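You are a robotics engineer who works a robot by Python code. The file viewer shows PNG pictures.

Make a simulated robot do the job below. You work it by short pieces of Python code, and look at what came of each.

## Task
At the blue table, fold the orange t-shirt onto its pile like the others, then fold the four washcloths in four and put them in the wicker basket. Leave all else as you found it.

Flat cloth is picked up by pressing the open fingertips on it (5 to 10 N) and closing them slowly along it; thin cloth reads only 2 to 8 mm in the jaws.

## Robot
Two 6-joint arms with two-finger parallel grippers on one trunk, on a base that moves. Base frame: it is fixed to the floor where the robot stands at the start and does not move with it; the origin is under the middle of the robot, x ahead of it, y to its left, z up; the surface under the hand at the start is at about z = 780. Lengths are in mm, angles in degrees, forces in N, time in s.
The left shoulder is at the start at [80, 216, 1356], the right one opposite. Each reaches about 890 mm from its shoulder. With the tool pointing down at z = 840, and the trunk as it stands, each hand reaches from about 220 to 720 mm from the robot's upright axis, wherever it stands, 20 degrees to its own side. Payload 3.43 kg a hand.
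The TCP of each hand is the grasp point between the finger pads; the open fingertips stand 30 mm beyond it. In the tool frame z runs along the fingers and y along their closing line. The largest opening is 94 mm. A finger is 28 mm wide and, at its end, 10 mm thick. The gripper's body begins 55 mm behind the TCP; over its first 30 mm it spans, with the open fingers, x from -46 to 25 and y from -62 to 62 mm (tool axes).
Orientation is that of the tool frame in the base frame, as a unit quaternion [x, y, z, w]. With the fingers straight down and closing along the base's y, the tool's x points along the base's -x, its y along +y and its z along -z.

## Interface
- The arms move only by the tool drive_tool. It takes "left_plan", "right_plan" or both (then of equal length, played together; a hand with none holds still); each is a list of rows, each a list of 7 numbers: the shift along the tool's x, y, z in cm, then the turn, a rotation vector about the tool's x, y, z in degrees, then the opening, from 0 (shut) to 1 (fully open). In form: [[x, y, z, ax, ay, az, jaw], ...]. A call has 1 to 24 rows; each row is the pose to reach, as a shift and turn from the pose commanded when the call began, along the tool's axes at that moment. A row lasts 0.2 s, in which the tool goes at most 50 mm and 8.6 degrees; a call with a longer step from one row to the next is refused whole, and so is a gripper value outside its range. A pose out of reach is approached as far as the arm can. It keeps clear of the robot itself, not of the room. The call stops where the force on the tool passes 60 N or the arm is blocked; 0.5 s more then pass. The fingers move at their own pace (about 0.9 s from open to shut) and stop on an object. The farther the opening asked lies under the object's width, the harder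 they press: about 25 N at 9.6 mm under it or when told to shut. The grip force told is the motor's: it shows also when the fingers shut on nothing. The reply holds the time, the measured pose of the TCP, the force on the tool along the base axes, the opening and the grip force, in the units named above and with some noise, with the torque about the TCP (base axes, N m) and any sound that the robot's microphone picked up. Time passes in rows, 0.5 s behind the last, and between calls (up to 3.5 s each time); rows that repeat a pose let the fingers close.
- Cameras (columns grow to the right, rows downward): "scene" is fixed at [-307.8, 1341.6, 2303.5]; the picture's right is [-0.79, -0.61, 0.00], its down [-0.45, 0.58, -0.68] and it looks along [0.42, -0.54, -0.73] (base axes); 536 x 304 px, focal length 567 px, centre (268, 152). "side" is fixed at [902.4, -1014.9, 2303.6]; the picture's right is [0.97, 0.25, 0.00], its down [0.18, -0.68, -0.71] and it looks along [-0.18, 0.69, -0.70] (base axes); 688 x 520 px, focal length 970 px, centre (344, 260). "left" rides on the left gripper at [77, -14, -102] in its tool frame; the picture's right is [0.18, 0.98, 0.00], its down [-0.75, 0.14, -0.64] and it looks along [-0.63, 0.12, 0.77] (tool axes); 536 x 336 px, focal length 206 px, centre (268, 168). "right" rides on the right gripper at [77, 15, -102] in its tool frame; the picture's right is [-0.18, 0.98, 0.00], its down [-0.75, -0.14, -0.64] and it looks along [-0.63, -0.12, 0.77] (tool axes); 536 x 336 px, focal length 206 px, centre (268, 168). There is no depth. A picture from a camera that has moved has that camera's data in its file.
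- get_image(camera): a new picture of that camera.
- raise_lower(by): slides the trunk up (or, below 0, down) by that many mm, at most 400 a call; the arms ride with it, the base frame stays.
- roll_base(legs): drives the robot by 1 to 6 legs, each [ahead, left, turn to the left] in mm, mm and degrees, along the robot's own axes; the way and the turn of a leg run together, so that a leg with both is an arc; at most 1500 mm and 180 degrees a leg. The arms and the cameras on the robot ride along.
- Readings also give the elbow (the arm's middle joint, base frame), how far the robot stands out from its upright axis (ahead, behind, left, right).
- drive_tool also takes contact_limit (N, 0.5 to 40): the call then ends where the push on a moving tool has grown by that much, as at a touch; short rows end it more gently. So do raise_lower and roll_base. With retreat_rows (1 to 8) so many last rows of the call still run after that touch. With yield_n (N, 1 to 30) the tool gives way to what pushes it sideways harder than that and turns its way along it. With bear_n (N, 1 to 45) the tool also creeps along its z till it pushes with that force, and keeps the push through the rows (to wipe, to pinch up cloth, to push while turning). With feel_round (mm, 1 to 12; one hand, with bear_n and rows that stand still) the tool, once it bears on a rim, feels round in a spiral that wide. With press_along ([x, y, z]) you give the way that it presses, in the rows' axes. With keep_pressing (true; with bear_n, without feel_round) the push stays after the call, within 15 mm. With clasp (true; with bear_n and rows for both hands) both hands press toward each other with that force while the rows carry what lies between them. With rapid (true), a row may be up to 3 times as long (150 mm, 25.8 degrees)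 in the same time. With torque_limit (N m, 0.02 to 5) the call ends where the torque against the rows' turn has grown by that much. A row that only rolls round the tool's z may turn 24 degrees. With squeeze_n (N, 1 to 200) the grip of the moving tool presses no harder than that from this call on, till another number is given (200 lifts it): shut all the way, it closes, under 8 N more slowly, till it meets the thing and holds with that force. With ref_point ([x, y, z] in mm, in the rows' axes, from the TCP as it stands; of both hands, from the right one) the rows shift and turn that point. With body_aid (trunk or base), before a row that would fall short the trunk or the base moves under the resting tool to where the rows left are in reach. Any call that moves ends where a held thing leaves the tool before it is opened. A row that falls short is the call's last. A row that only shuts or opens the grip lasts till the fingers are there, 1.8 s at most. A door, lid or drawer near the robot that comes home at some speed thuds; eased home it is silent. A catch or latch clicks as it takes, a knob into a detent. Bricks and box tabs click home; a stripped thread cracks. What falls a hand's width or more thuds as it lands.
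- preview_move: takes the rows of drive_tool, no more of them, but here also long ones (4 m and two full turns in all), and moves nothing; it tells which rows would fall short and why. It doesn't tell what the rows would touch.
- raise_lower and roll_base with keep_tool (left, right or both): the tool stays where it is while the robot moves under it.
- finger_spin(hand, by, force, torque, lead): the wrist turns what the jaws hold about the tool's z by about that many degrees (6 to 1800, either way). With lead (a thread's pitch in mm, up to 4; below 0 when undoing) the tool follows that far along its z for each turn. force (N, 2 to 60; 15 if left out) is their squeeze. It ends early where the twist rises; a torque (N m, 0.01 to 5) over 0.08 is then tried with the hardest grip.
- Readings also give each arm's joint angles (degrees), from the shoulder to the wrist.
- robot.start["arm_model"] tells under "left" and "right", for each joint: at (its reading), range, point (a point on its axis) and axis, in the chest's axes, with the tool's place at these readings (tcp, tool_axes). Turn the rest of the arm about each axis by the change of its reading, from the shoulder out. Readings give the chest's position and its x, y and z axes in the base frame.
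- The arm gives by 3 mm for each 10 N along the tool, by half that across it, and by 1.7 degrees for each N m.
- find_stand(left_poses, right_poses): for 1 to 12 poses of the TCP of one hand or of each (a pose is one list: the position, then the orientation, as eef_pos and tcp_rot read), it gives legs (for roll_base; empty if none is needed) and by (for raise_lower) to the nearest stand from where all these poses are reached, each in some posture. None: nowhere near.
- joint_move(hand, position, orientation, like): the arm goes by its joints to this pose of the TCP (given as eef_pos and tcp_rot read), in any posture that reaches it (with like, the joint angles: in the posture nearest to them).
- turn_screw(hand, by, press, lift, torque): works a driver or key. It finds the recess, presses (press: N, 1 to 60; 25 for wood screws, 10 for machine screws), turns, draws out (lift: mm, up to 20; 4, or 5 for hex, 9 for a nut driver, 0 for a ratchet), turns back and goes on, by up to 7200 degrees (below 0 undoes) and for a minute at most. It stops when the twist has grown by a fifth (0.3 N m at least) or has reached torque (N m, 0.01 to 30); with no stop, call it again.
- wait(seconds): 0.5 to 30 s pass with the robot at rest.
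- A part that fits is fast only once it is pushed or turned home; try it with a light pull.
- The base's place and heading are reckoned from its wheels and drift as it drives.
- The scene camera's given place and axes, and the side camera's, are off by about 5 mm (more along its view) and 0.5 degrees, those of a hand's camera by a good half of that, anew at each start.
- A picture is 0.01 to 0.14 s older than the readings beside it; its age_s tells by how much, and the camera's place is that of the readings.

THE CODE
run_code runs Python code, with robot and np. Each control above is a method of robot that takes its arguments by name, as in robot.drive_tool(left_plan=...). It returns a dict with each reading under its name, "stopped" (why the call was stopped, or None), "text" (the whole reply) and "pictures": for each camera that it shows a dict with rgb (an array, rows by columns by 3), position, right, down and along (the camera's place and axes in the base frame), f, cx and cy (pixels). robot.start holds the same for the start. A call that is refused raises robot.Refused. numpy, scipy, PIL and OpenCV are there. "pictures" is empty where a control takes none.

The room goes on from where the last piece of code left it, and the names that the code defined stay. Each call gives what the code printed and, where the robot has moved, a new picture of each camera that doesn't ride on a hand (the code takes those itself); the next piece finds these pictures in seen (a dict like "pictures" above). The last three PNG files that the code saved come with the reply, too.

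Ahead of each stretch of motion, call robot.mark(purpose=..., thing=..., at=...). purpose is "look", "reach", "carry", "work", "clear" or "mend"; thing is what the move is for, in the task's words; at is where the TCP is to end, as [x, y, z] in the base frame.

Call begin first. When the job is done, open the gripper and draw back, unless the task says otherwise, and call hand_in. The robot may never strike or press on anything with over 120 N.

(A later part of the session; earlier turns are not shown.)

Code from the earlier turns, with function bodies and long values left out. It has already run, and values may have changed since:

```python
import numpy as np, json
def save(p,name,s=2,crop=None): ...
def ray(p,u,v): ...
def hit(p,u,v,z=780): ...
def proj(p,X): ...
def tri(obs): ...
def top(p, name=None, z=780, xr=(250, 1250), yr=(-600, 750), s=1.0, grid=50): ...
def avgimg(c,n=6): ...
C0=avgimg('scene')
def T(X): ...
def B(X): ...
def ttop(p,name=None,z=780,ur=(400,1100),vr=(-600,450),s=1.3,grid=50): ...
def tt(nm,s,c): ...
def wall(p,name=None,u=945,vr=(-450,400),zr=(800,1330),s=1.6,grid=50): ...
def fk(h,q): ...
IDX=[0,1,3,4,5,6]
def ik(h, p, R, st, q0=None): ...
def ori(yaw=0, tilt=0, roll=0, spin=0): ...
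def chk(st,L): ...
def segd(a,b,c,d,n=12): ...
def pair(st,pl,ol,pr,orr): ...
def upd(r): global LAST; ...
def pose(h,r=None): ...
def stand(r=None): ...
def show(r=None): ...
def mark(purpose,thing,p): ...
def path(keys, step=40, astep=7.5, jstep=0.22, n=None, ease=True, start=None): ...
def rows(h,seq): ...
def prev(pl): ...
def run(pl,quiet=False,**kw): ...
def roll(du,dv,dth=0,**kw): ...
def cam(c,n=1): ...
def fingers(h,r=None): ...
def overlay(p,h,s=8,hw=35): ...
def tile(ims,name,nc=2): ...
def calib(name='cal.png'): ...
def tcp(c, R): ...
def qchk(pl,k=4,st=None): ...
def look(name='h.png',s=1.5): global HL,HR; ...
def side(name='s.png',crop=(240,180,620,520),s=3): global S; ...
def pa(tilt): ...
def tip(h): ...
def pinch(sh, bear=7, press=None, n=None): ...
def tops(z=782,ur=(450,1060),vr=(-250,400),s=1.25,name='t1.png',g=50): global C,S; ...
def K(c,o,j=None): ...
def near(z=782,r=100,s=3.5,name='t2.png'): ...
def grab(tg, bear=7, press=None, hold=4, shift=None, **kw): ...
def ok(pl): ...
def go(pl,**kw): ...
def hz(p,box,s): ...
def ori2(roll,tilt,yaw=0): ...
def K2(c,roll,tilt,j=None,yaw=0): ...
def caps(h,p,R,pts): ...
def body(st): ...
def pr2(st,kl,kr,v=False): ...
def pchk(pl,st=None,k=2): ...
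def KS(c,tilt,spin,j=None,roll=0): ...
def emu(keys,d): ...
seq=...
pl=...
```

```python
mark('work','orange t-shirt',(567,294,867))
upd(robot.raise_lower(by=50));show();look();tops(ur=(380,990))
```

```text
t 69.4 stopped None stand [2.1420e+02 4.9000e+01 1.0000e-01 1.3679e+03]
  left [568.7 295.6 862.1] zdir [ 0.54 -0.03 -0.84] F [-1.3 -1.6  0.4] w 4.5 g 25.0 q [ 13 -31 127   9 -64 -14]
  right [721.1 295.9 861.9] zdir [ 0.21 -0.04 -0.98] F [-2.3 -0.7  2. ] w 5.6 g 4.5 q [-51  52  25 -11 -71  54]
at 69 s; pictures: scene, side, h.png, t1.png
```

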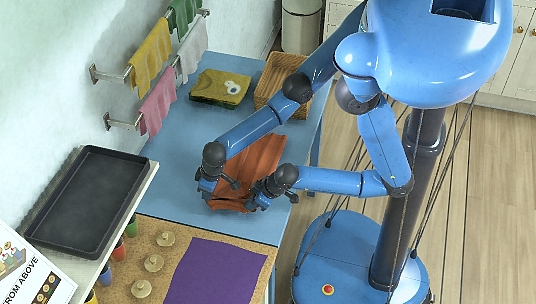

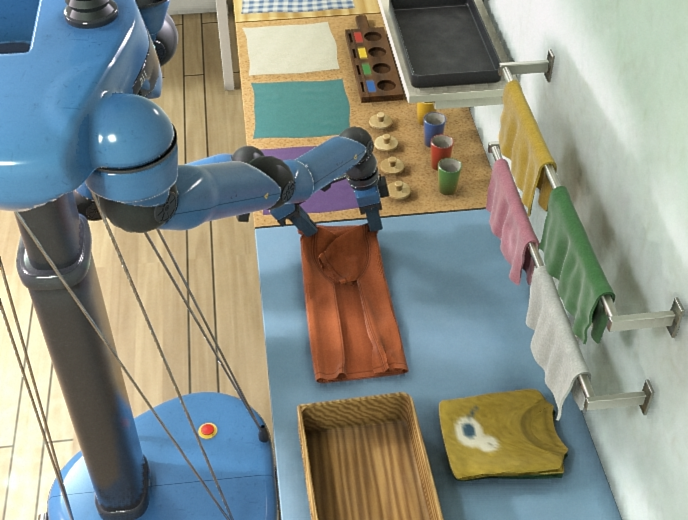

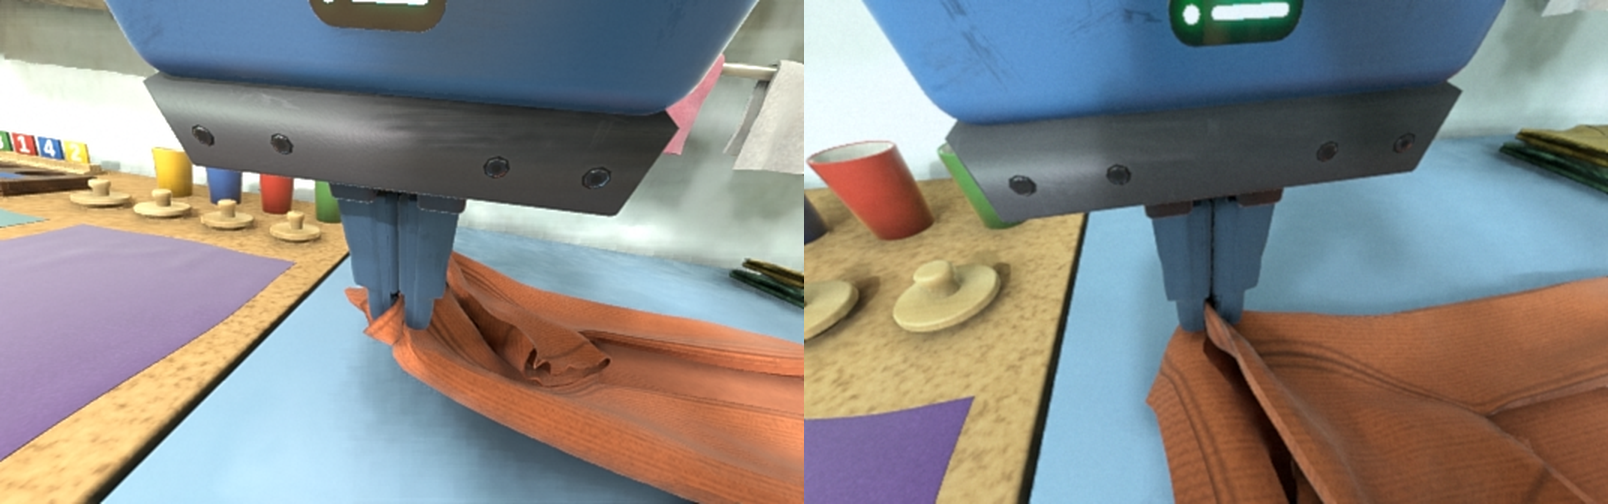

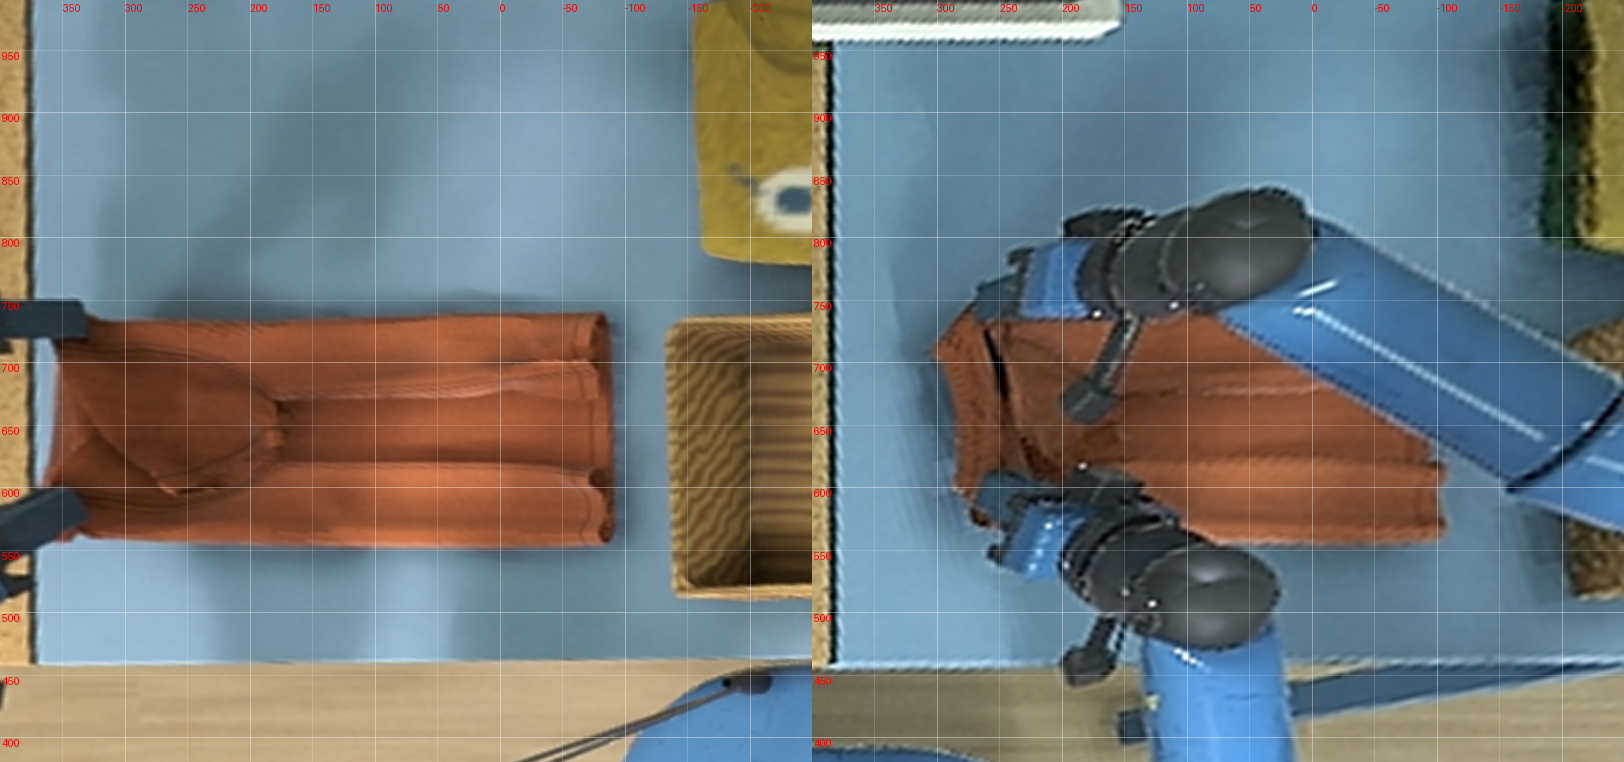

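```python
seq=[((258,880),5,30,9),((198,926),12,27,6),((122,943),19,26,5)]
pl=path({'left':[K2((573,v,z),ro,tn) for (v,z),ro,tn,tf in seq],'right':[K2((714,v,z),ro,tf) for (v,z),ro,tn,tf in seq]},step=28)
mark('work','orange t-shirt',pl['left'][-1][0])
go(pl);look();side()
```

```text
t 72.5 stopped None stand [2.142e+02 4.890e+01 1.000e-01 1.368e+03]
  left [572.1 110.8 974.6] zdir [ 0.44  0.29 -0.85] F [-1.   0.3 -0.3] w 4.2 g 25.1 q [ -49   -6  130  -35 -114   27]
  right [721.8 111.6 971.1] zdir [ 0.09  0.32 -0.94] F [-1.7  1.2  2.4] w 5.6 g 3.3 q [ -27   21   98   15 -105   34]
   ["left joints allow a turn about the tool's z of: [190.0, -60.0]", "right joints allow a turn about the tool's z of: [130.0, -200.0]"]
at 74 s; pictures: scene, side, h.png, s.png
```

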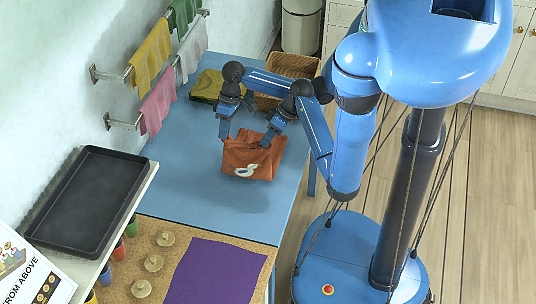

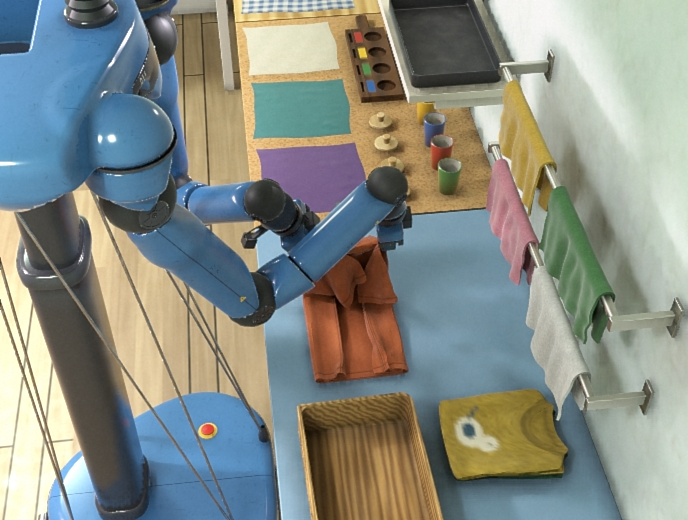

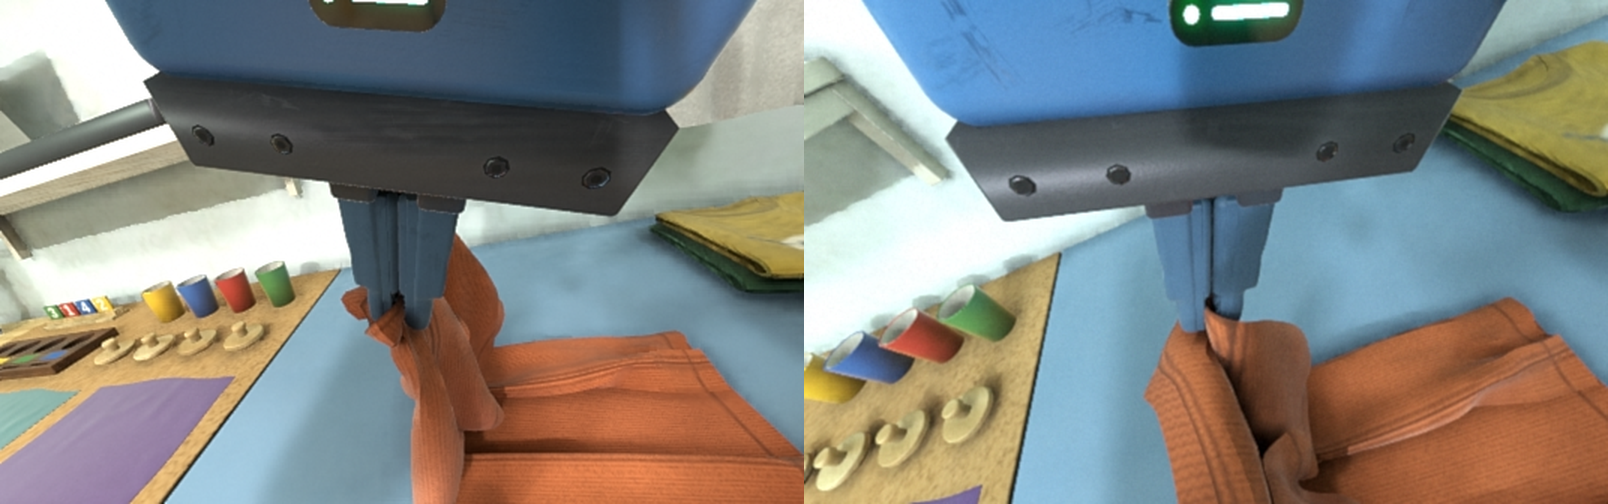

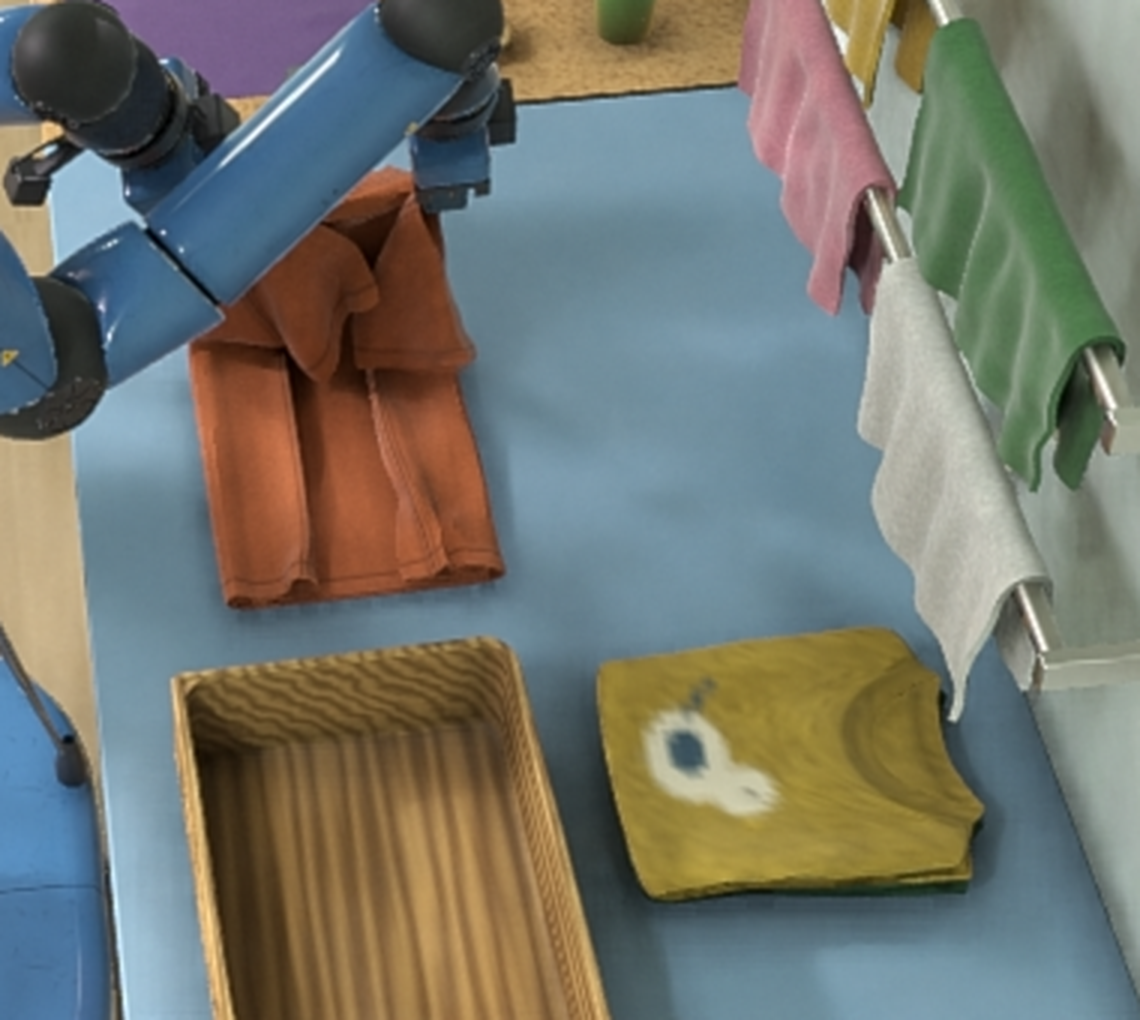

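```python
mark('work','orange t-shirt',pose('left')[0])
roll(0,-250,keep_tool='both');look();calib()
```

```text
t 79.4 stopped None stand [ 2.123e+02 -2.041e+02 -2.000e-01  1.368e+03]
  left [572.1 107.4 974.6] zdir [ 0.44  0.29 -0.85] F [-1.  -0.  -0.6] w 4.2 g 25.3 q [ 11 -22 142 -12 -91 -18]
  right [721.3 108.3 971.4] zdir [ 0.09  0.32 -0.94] F [ 0.2 -0.5  2.2] w 5.6 g 3.2 q [-48  49  48   9 -80  49]
at 80 s; pictures: scene, side, h.png, cal.png
```

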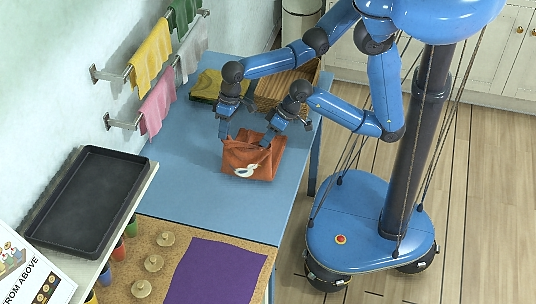

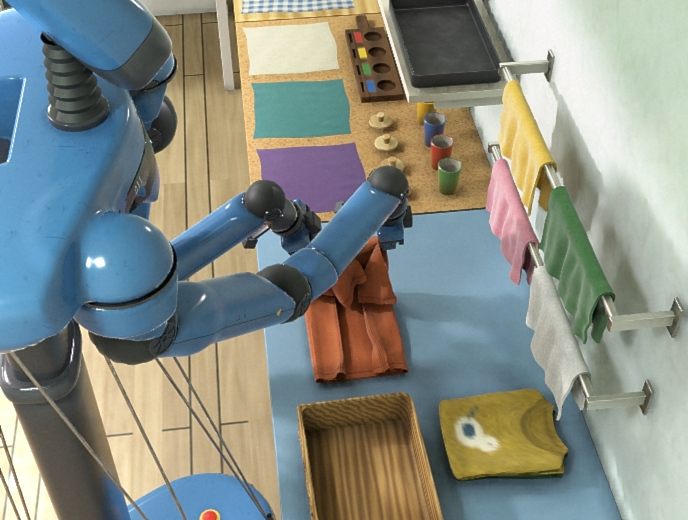

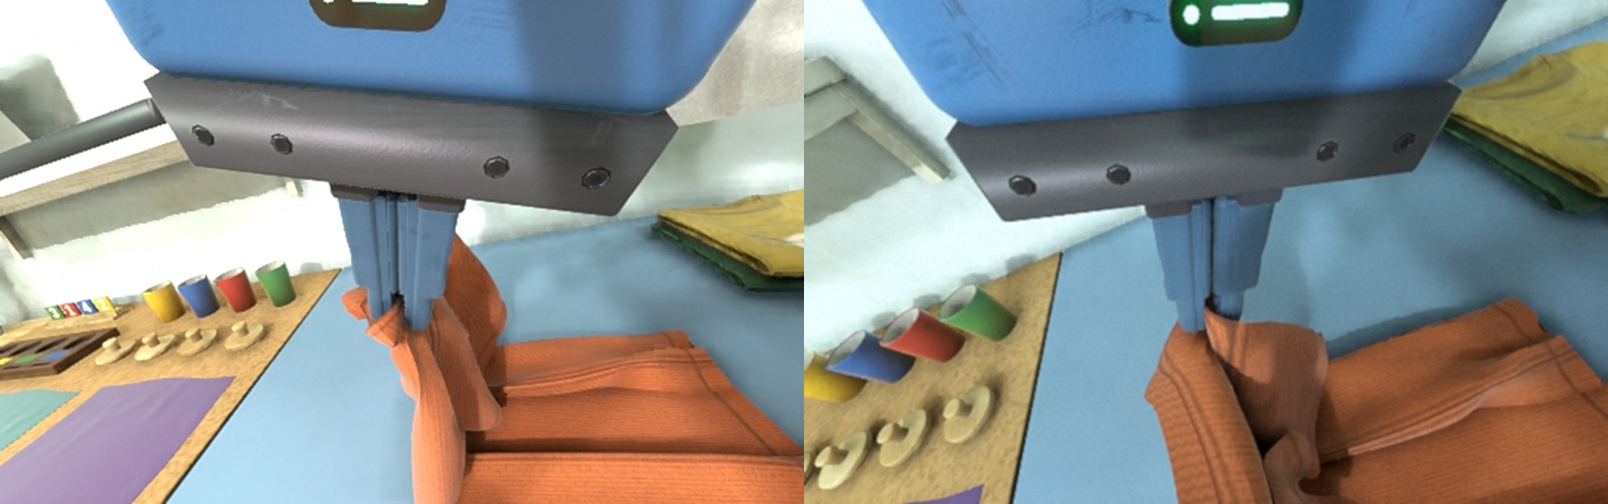

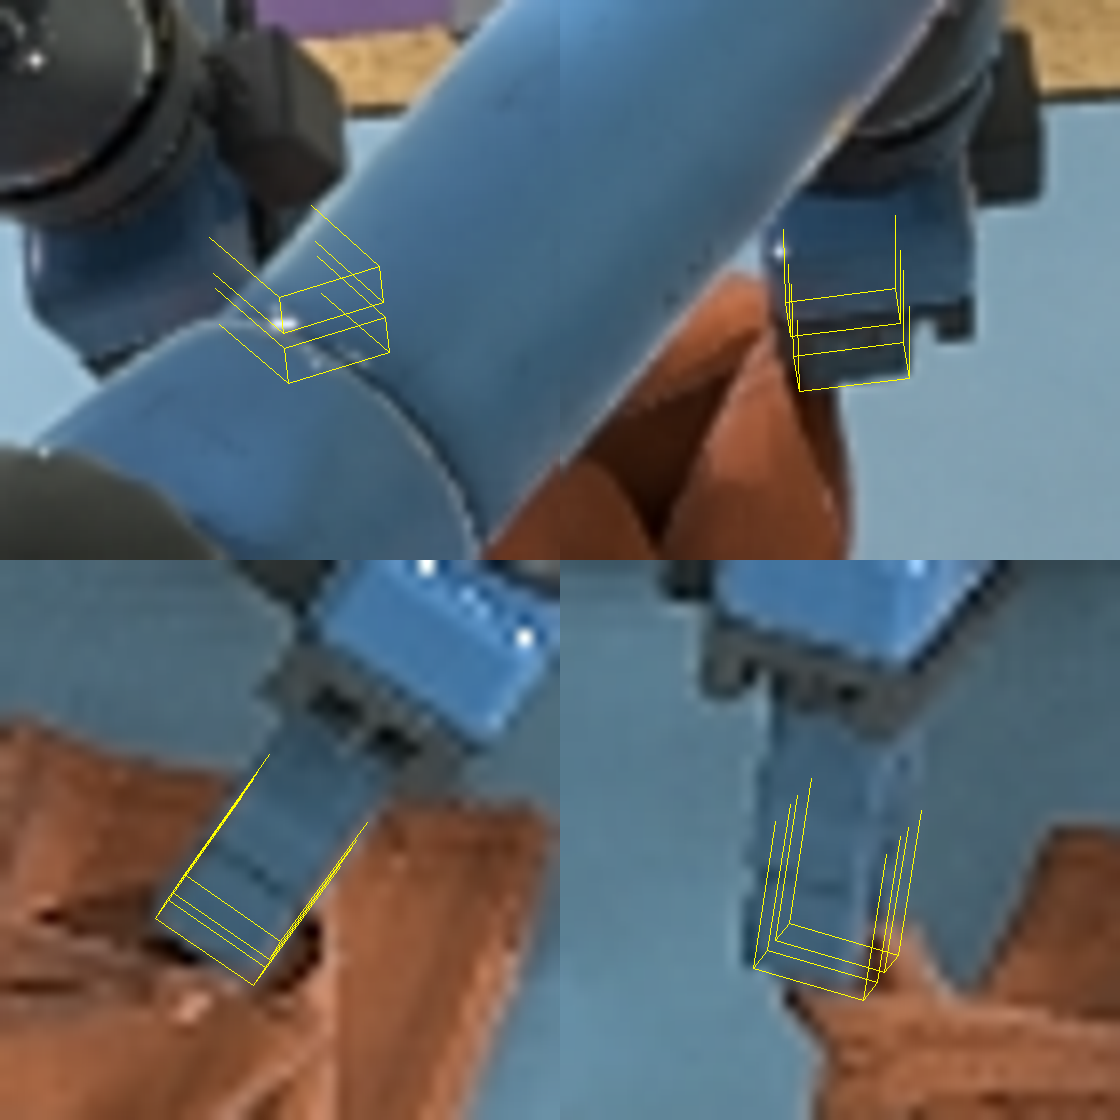

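```python
seq=[((45,920),31,28,7),((-16,866),41,30,9),((-44,820),48,31,10)]
pl=path({'left':[K2((573,v,z),ro,tn) for (v,z),ro,tn,tf in seq],'right':[K2((714,v,z),ro,tf) for (v,z),ro,tn,tf in seq]},step=26)
mark('work','orange t-shirt',pl['left'][-1][0])
go(pl);look();side();tops(800,ur=(450,900),vr=(-250,200),s=1.8)
```

```text
t 82.5 stopped None stand [ 2.119e+02 -2.042e+02 -2.000e-01  1.368e+03]
  left [569.5 -68.4 841.8] zdir [ 0.52  0.63 -0.57] F [-1.   0.1  0.9] w 3.9 g 24.9 q [-51 -13 101 -54 -98  33]
  right [722.2 -68.3 841.8] zdir [ 0.18  0.73 -0.66] F [-1.3 -0.9  0.9] w 5.0 g 2.2 q [-27  15  73  42 -59  19]
   ["left joints allow a turn about the tool's z of: [200.0, -130.0]", "right joints allow a turn about the tool's z of: [150.0, -190.0]"]
at 83 s; pictures: scene, side, h.png, s.png, t1.png
```

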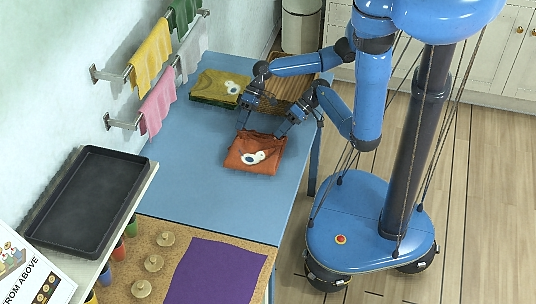

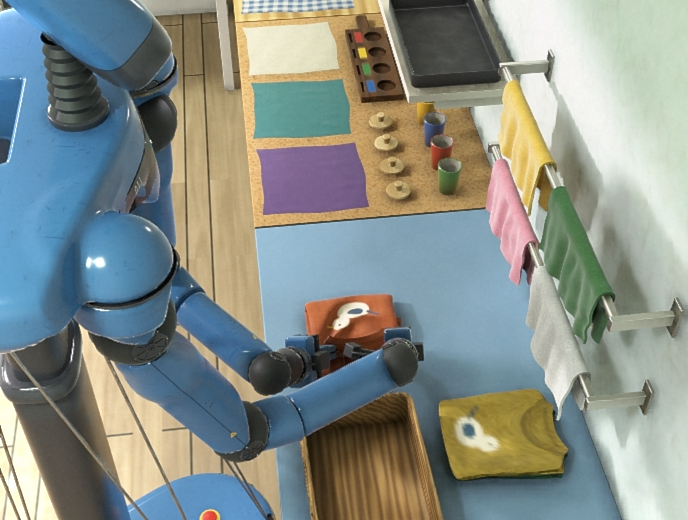

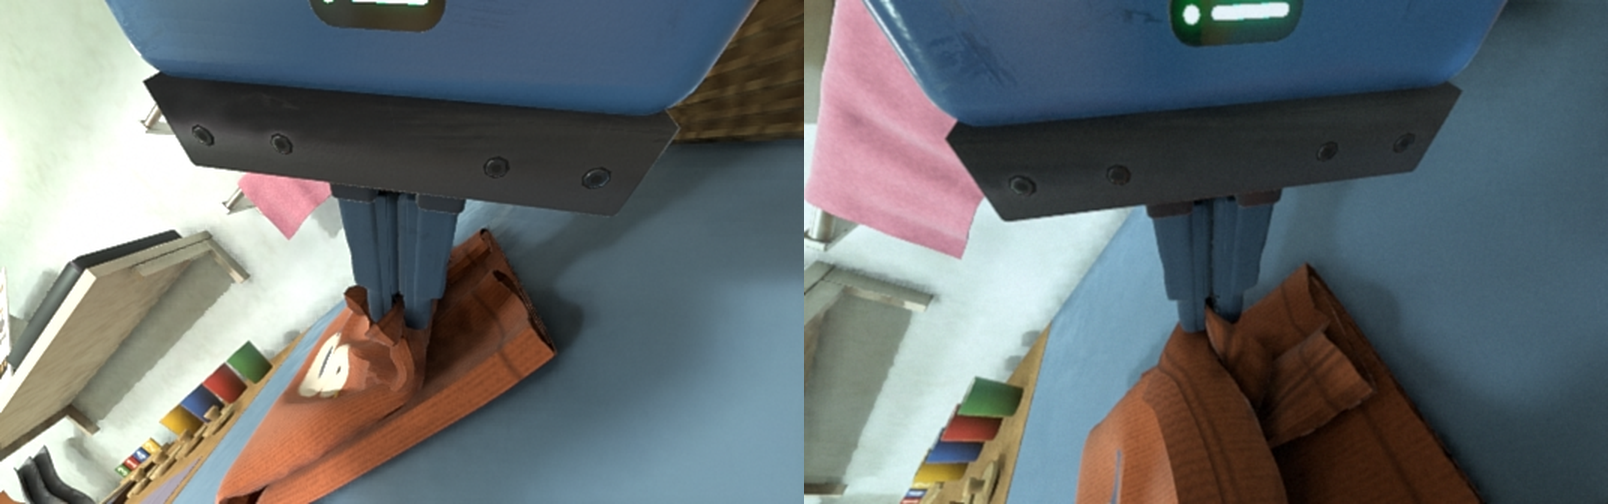

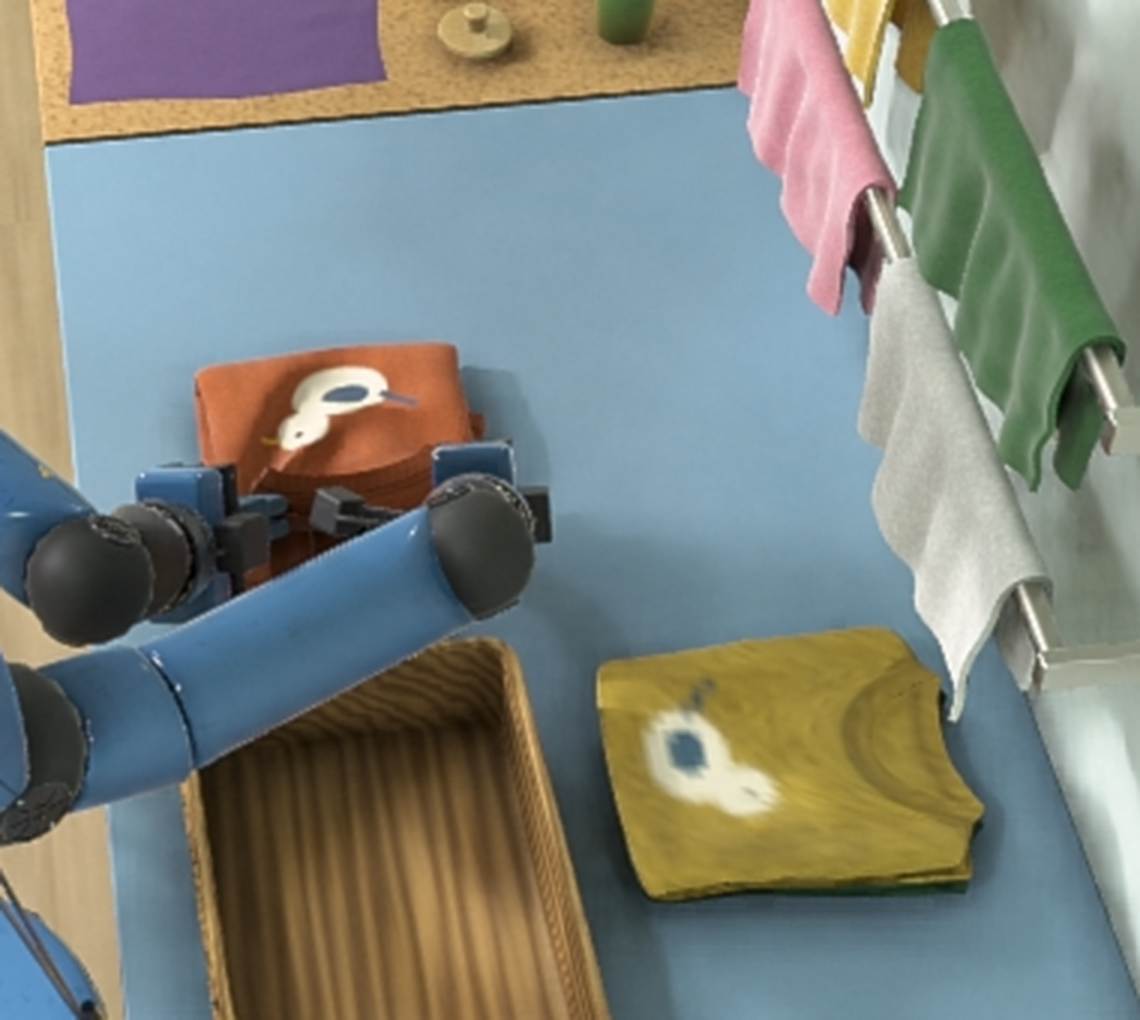

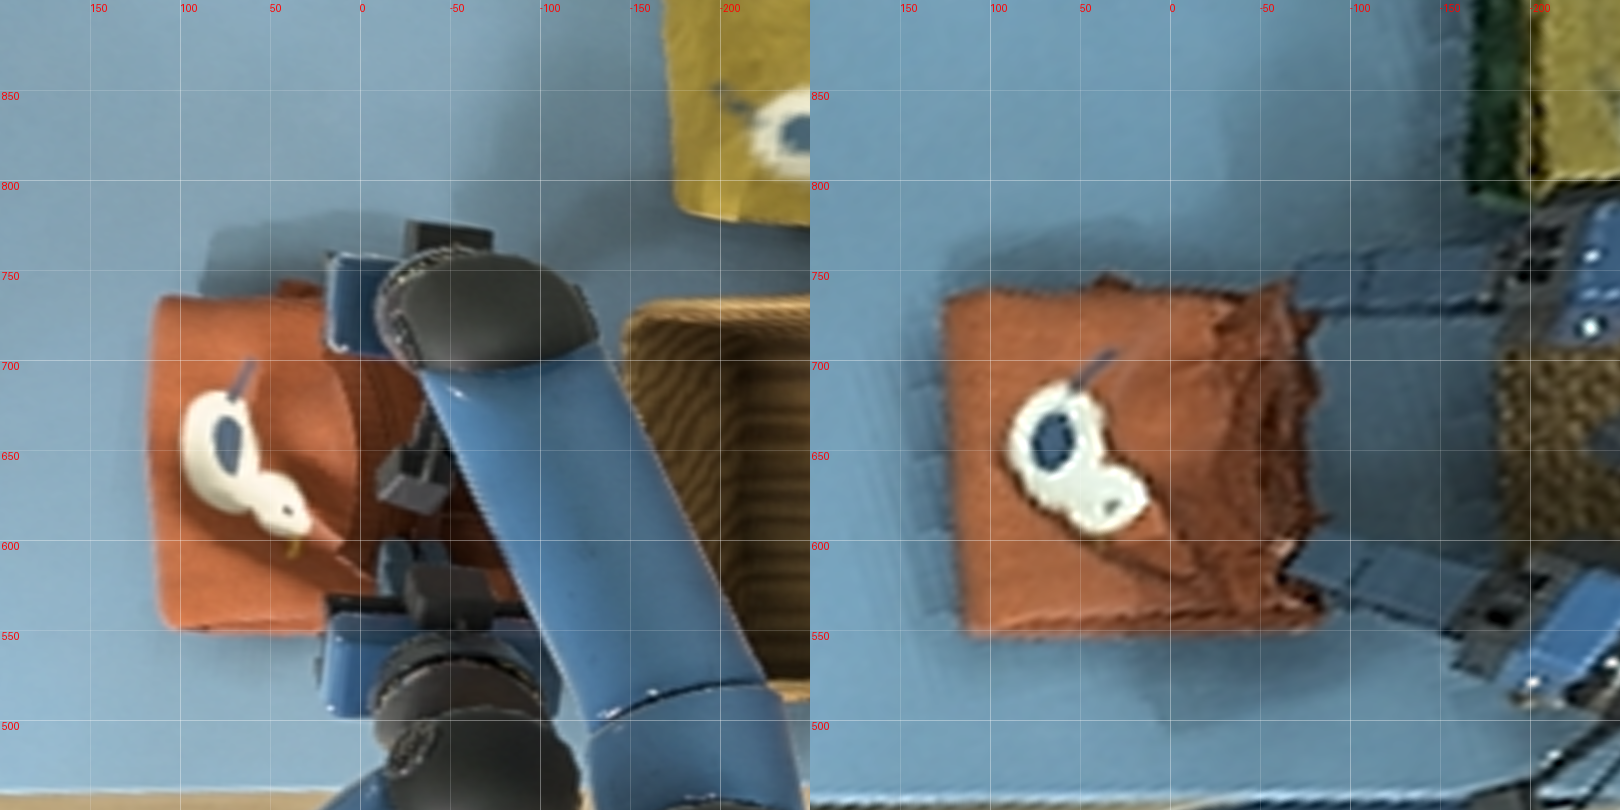

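```python
seq=[((-52,818),50,31,10,0),((-60,820),50,31,10,26),((-85,832),46,31,10,30),((-105,880),32,28,8,36)]
pl=path({'left':[K2((573,v,z),ro,tn,j) for (v,z),ro,tn,tf,j in seq],'right':[K2((714,v,z),ro,tf,j) for (v,z),ro,tn,tf,j in seq]},step=16,jstep=0.08)
def basket_clear(pl):
    m=1e9
    for h,s in pl.items():
        for p,R,j in s:
            P_=np.array([[x,y,z] for x in np.linspace(-46,25,4) for y in np.linspace(-54,54,5) for z in np.linspace(-55,-115,5)]+[[x,y,z] for x in(-65,) for y in(-16,16) for z in(-100,-135)]+[[x,y,z] for x in(68,100) for y in(-32,32) for z in(-90,-125)]+[[37*np.cos(a),37*np.sin(a),z] for a in np.arange(0,6.28,.5) for z in np.linspace(-120,-230,6)])
            W=p+P_@R.T
            d=np.linalg.norm(np.maximum(0,np.maximum(np.array([500,-495,700])-W,W-np.array([722,-198,872]))),axis=1).min();m=min(m,d)
    return m
print(basket_clear(pl))
assert basket_clear(pl)>5
mark('clear','orange t-shirt',pl['left'][-1][0])
go(pl);look();tops(800,ur=(450,900),vr=(-250,200),s=1.8)
```

```text
0.0
Traceback (most recent call last):
  File "code42", line 13, in <module>
    assert basket_clear(pl)>5
           ^^^^^^^^^^^^^^^^^^
AssertionError
at 83 s; pictures: none, as the robot has not moved
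```

```python
print([round(basket_clear({h:[pose(h)+(0,)]})) for h in ('left','right')])
seq=[((-50,820),49,31,10,0),((-57,822),48,31,10,26),((-76,838),43,31,10,30),((-92,885),28,28,8,36)]
pl=path({'left':[K2((573,v,z),ro,tn,j) for (v,z),ro,tn,tf,j in seq],'right':[K2((714,v,z),ro,tf,j) for (v,z),ro,tn,tf,j in seq]},step=16,jstep=0.08)
print([[round(basket_clear({h:[s]})) for s in pl[h]] for h in pl])
assert basket_clear(pl)>5
mark('clear','orange t-shirt',pl['left'][-1][0])
go(pl);look();tops(800,ur=(450,900),vr=(-250,200),s=1.8)
```

```text
[12, 10]
[[4, 2, 2, 4, 4, 13, 23, 32, 42, 56], [3, 3, 3, 3, 5, 13, 23, 34, 49, 64]]
Traceback (most recent call last):
  File "code43", line 6, in <module>
    assert basket_clear(pl)>5
           ^^^^^^^^^^^^^^^^^^
AssertionError
at 83 s; pictures: none, as the robot has not moved
```

```python
seq=[((-48,823),48,31,10,26),((-72,840),44,31,10,30),((-90,885),28,28,8,36)]
pl=path({'left':[K2((573,v,z),ro,tn,j) for (v,z),ro,tn,tf,j in seq],'right':[K2((714,v,z),ro,tf,j) for (v,z),ro,tn,tf,j in seq]},step=16,jstep=0.08)
print([[round(basket_clear({h:[s]})) for s in pl[h]] for h in pl])
assert basket_clear(pl)>5
mark('clear','orange t-shirt',pl['left'][-1][0])
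go(pl);look();tops(800,ur=(450,900),vr=(-250,200),s=1.8)
```

```text
[[12, 12, 11, 10, 10, 16, 24, 34, 43, 57], [10, 11, 10, 10, 11, 15, 25, 34, 49, 64]]
t 85.2 stopped None stand [ 2.122e+02 -2.047e+02 -2.000e-01  1.368e+03]
  left [ 571.8 -106.4  914.3] zdir [ 0.47  0.42 -0.78] F [-1.5  1.3  0.1] w 34.7 g 0.0 q [ -48  -12  121  -40 -105   29]
  right [ 724.9 -105.   913.2] zdir [ 0.13  0.47 -0.87] F [-0.8 -0.7  2.2] w 35.0 g 0.1 q [-28  18  89  20 -86  33]
   ["left joints allow a turn about the tool's z of: [200.0, -140.0]", "right joints allow a turn about the tool's z of: [140.0, -200.0]"]
at 85 s; pictures: scene, side, h.png, t1.png
```

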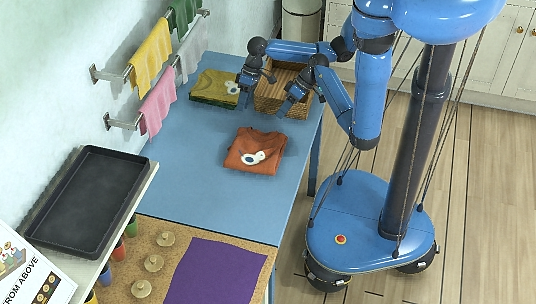

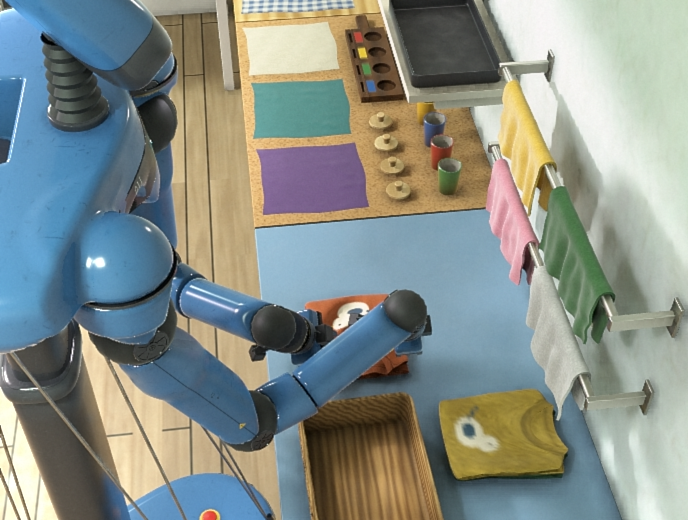

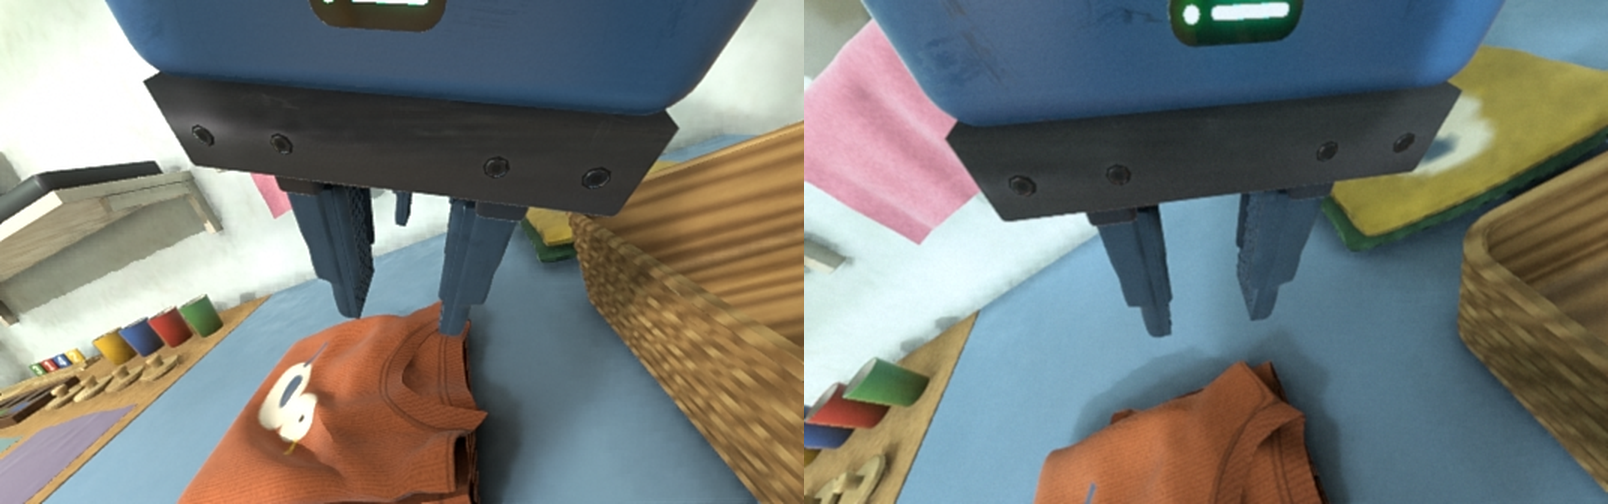

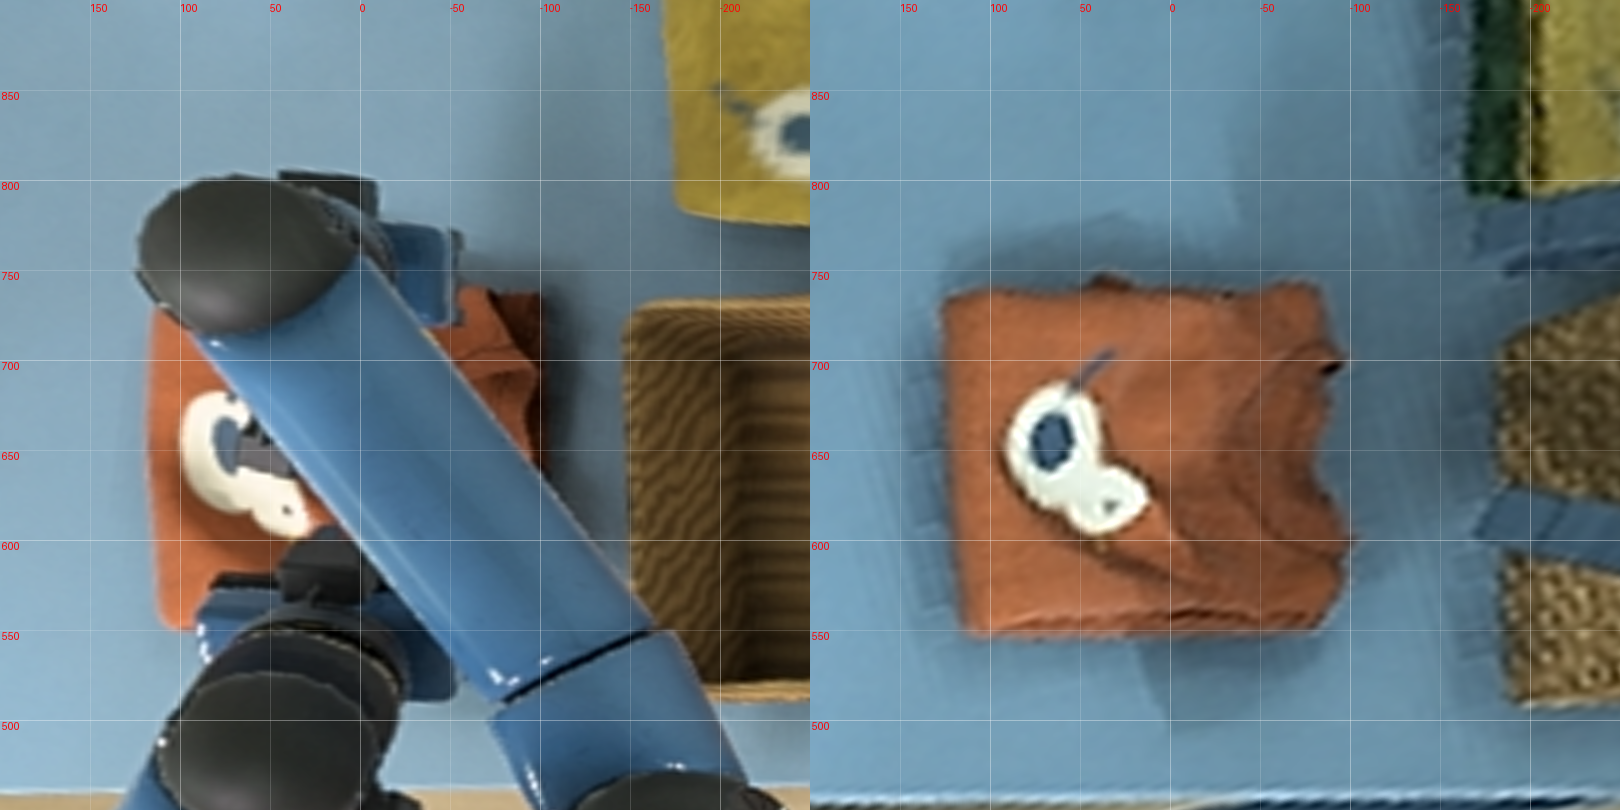

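```python
st=stand()
for s in [st,(st[0],-150,0,st[3]),(st[0],-100,0,st[3]),(st[0],-204,0,1420),(st[0],-204,-20,st[3]),(st[0],-204,20,st[3])]:
    print(np.round(s))
    for yf,tf,tn in [(0,0,30),(0,0,42),(-170,10,15),(-170,15,30),(-170,20,42)]:
        kl=K((716,-48,786),(yf,tf));kr=K((573,-48,786),(0,tn))
        ql,el,Pl=ik('left',kl[0],kl[1],s,[0,30,0,70,0,-90,yf*.9]);qr,er,Pr=ik('right',kr[0],kr[1],s)
        A=caps('left',kl[0],kl[1],Pl);Bc=caps('right',kr[0],kr[1],Pr)
        d=min((round(segd(a,b,c,e)-r1-r2),i,j) for i,(a,b,r1) in enumerate(A) for j,(c,e,r2) in enumerate(Bc))
        db=min(segd(a,b,c,e,20)-r1-r2 for a,b,r1 in A+Bc for c,e,r2 in body(s))
        print('  ',yf,tf,tn,round(el),round(er),d,round(db),ql[IDX].round(),qr[IDX].round())
print('pile')
for s in [st,(st[0],-204,0,1320),(240,-230,0,st[3]),(240,-230,0,1320)]:
    for t in (25,35):
        print(np.round(s),t,pr2(s,K((950,-202,830),(-90,0,t)),K((950,-344,830),(90,0,-t))))
```

```text
[ 212. -205.   -0. 1368.]
   0 0 30 0 0 (-32, 1, 1) -5 [ -8.  11.  85.   0. -97.   8.] [-65.   9.  84. -27. -80.  66.]
   0 0 42 0 0 (-16, 0, 1) -23 [ -8.  11.  85.   0. -97.   8.] [-70.   7.  82. -40. -76.  76.]
   -170 10 15 0 0 (-42, 1, 1) 15 [  -7.   16.   79.    3. -105. -163.] [-58.  14.  82. -13. -87.  58.]
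   -170 15 30 0 0 (-25, 0, 1) -5 [  -6.   19.   74.    4. -107. -163.] [-65.   9.  84. -27. -80.  66.]
   -170 20 42 0 0 (9, 0, 1) -23 [  -5.   23.   67.    6. -109. -164.] [-70.   7.  82. -40. -76.  76.]
[ 212. -150.    0. 1368.]
   0 0 30 0 0 (-6, 1, 1) 0 [-15.  13.  83.   0. -96.  15.] [-61.   1.  94. -26. -80.  62.]
   0 0 42 0 0 (13, 0, 1) -19 [-15.  13.  83.   0. -96.  15.] [-67.  -2.  92. -40. -75.  72.]
   -170 10 15 0 0 (-19, 1, 1) 23 [ -14.   17.   77.    4. -103. -156.] [-54.   6.  92. -12. -89.  53.]
   -170 15 30 0 0 (4, 0, 1) 0 [ -13.   21.   71.    6. -106. -156.] [-61.   1.  94. -26. -80.  62.]
   -170 20 42 0 0 (34, 0, 1) -19 [ -12.   24.   65.    8. -108. -157.] [-67.  -2.  92. -40. -75.  72.]
[ 212. -100.    0. 1368.]
   0 0 30 0 0 (19, 1, 1) 11 [-21.  16.  79.   0. -95.  21.] [-57.  -6. 101. -25. -79.  58.]
   0 0 42 0 0 (42, 0, 1) -8 [-21.  16.  79.   0. -95.  21.] [-63.  -9.  99. -39. -73.  69.]
   -170 10 15 0 0 (2, 1, 1) 33 [ -19.   20.   73.    5. -102. -150.] [-49.  -0.  99. -11. -89.  48.]
   -170 15 30 0 0 (33, 0, 1) 11 [ -18.   23.   67.    7. -104. -151.] [-57.  -6. 101. -25. -79.  58.]
   -170 20 42 0 0 (62, 0, 1) -8 [ -17.   27.   61.    9. -105. -152.] [-63.  -9.  99. -39. -73.  69.]
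[ 212. -204.    0. 1420.]
   0 0 30 0 0 (-2, 1, 1) -2 [ -8.  12.  75.   0. -87.   8.] [-65.  10.  73. -28. -72.  71.]
   0 0 42 0 0 (27, 0, 1) -17 [ -8.  12.  75.   0. -87.   8.] [-70.   9.  70. -43. -69.  83.]
   -170 10 15 0 0 (-20, 1, 1) 17 [  -7.   17.   68.    3.  -95. -163.] [-58.  14.  71. -13. -78.  60.]
   -170 15 30 0 0 (19, 0, 1) -2 [  -6.   21.   62.    4.  -97. -164.] [-65.  10.  73. -28. -72.  71.]
   -170 20 42 0 0 (65, 0, 1) -17 [  -6.   25.   54.    5.  -98. -165.] [-70.   9.  70. -43. -69.  83.]
[ 212. -204.  -20. 1368.]
   0 0 30 0 0 (-54, 1, 1) -30 [ 17.  -0.  99.   0. -99.   3.] [-77.  18.  72. -26. -74.  60.]
   0 0 42 0 0 (-39, 0, 1) -32 [ 17.  -0.  99.   0. -99.   3.] [-81.  14.  72. -39. -68.  70.]
   -170 10 15 0 0 (-57, 1, 1) -28 [  18.    4.   95.    2. -108. -167.] [-71.  24.  67. -12. -81.  52.]
   -170 15 30 0 0 (-54, 0, 1) -30 [  18.    7.   90.    3. -112. -168.] [-77.  18.  72. -26. -74.  60.]
   -170 20 42 0 0 (-25, 0, 1) -32 [  19.   10.   85.    4. -115. -168.] [-81.  14.  72. -39. -68.  70.]
[ 212. -204.   20. 1368.]
   0 0 30 0 0 (-12, 1, 1) 23 [-28.  26.  64.   0. -90.   8.] [-52.  -1.  96. -29. -86.  72.]
   0 0 42 0 0 (14, 0, 1) 4 [-28.  26.  64.   0. -90.   8.] [-59.  -3.  93. -41. -83.  81.]
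   -170 10 15 0 0 (-23, 1, 1) 46 [ -27.   31.   55.    3.  -96. -163.] [-44.   2.  96. -13. -91.  62.]
   -170 15 30 0 0 (23, 0, 1) 23 [ -27.   36.   46.    4.  -96. -163.] [-52.  -1.  96. -29. -86.  72.]
   -170 20 42 0 0 (88, 0, 1) 4 [ -26.   43.   32.    6.  -94. -164.] [-59.  -3.  93. -41. -83.  81.]
pile
[ 212. -205.   -0. 1368.] 25 {'e': (0, 0), 'd': (2, 4, 4), 'body': 116, 'ql': [-21, 50, 25, -11, -52, -64], 'qr': [-8, 38, 48, -4, -61, -81]}
[ 212. -205.   -0. 1368.] 35 {'e': (0, 0), 'd': (2, 4, 4), 'body': 111, 'ql': [-22, 39, 42, -17, -49, -61], 'qr': [-9, 30, 57, -6, -53, -80]}
[ 212. -204.    0. 1320.] 25 {'e': (0, 0), 'd': (2, 4, 4), 'body': 108, 'ql': [-21, 45, 43, -10, -65, -67], 'qr': [-8, 36, 59, -3, -71, -82]}
[ 212. -204.    0. 1320.] 35 {'e': (0, 0), 'd': (2, 4, 4), 'body': 104, 'ql': [-22, 37, 54, -15, -59, -64], 'qr': [-8, 29, 68, -5, -62, -81]}
[ 240. -230.    0. 1368.] 25 {'e': (0, 0), 'd': (2, 4, 4), 'body': 114, 'ql': [-19, 37, 49, -9, -63, -68], 'qr': [-11, 32, 58, -5, -65, -78]}
[ 240. -230.    0. 1368.] 35 {'e': (0, 0), 'd': (2, 4, 4), 'body': 108, 'ql': [-21, 30, 57, -14, -55, -64], 'qr': [-12, 25, 65, -8, -56, -76]}
[ 240 -230    0 1320] 25 {'e': (0, 0), 'd': (2, 4, 4), 'body': 107, 'ql': [-19, 36, 59, -8, -72, -70], 'qr': [-11, 32, 67, -5, -74, -79]}
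[ 240 -230    0 1320] 35 {'e': (0, 0), 'd': (2, 4, 4), 'body': 101, 'ql': [-21, 29, 67, -13, -64, -67], 'qr': [-12, 25, 74, -7, -65, -77]}
at 85 s; pictures: none, as the robot has not moved
```

```python
def KY(c,yaw,tilt,j=None,roll=0):
    R=ori(yaw,tilt,roll);return (np.array(c,float)-R@np.array([14,0,30.]),R,j)
for tl,tr in [(28,8),(30,0),(35,5),(35,0),(35,-10)]:
    print(tl,tr,pr2(st,KY((703,-50,786),-90,tl,None,-3),KY((586,-48,786),-90,tr,None,3)))
def pairK(c,yaw,tl,tr,sp=117,j=None,spl=4):
    e=np.array([-np.sin(np.radians(yaw)),np.cos(np.radians(yaw)),0])
    return KY(np.array(c)+e*sp/2,yaw,tl,j,-spl),KY(np.array(c)-e*sp/2,yaw,tr,j,spl)
carry=[((645,-50,786),-90,32,3),((650,-40,860),-85,36,12),((680,-60,950),-65,42,28),((720,-140,1020),-30,48,42),((775,-250,1030),-3,50,50),((805,-273,1000),0,50,50),((880,-273,935),0,45,45),((935,-273,865),0,38,38),((952,-273,828),0,32,32)]
for c in carry: print(c,pr2(st,*pairK(*c)))
```

```text
28 8 {'e': (0, 0), 'd': (-11, 1, 1), 'body': 14, 'ql': [5, 11, 82, 28, -98, -93], 'qr': [-54, 21, 72, -7, -97, 143]}
30 0 {'e': (0, 0), 'd': (21, 1, 5), 'body': 21, 'ql': [6, 11, 81, 30, -98, -94], 'qr': [-52, 16, 79, -2, -93, 142]}
35 5 {'e': (0, 0), 'd': (19, 1, 5), 'body': 16, 'ql': [9, 12, 79, 34, -98, -97], 'qr': [-54, 19, 75, -5, -96, 143]}
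35 0 {'e': (0, 0), 'd': (23, 1, 5), 'body': 21, 'ql': [9, 12, 79, 34, -98, -97], 'qr': [-52, 16, 79, -2, -93, 142]}
35 -10 {'e': (0, 0), 'd': (29, 1, 5), 'body': 34, 'ql': [9, 12, 79, 34, -98, -97], 'qr': [-49, 11, 85, 4, -86, 139]}
((645, -50, 786), -90, 32, 3) {'e': (0, 0), 'd': (21, 1, 5), 'body': 18, 'ql': [7, 12, 79, 32, -99, -95], 'qr': [-53, 17, 77, -5, -94, 142]}
((650, -40, 860), -85, 36, 12) {'e': (0, 0), 'd': (-6, 1, 5), 'body': 15, 'ql': [11, 12, 91, 37, -108, -87], 'qr': [-56, 24, 80, -11, -110, 137]}
((680, -60, 950), -65, 42, 28) {'e': (0, 30), 'd': (3, 1, 5), 'body': 15, 'ql': [14, 11, 107, 44, -107, -63], 'qr': [-57, 25, 89, -32, -115, 105]}
((720, -140, 1020), -30, 48, 42) {'e': (0, 0), 'd': (9, 3, 3), 'body': 31, 'ql': [0, 3, 128, 25, -88, -22], 'qr': [-48, 14, 116, -42, -109, 54]}
((775, -250, 1030), -3, 50, 50) {'e': (0, 0), 'd': (8, 3, 3), 'body': 67, 'ql': [-29, 9, 121, -16, -82, 20], 'qr': [-19, 4, 127, -13, -83, 16]}
((805, -273, 1000), 0, 50, 50) {'e': (0, 0), 'd': (8, 3, 3), 'body': 63, 'ql': [-31, 12, 110, -20, -76, 26], 'qr': [-12, 5, 120, -5, -75, 9]}
((880, -273, 935), 0, 45, 45) {'e': (0, 0), 'd': (8, 3, 3), 'body': 89, 'ql': [-26, 21, 87, -15, -66, 25], 'qr': [-10, 15, 97, -3, -67, 8]}
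((935, -273, 865), 0, 38, 38) {'e': (0, 0), 'd': (8, 3, 3), 'body': 108, 'ql': [-22, 34, 58, -12, -55, 25], 'qr': [-8, 27, 69, -1, -58, 7]}
((952, -273, 828), 0, 32, 32) {'e': (0, 0), 'd': (8, 3, 3), 'body': 114, 'ql': [-21, 45, 32, -10, -46, 25], 'qr': [-8, 35, 51, 0, -54, 6]}
at 85 s; pictures: none, as the robot has not moved
```

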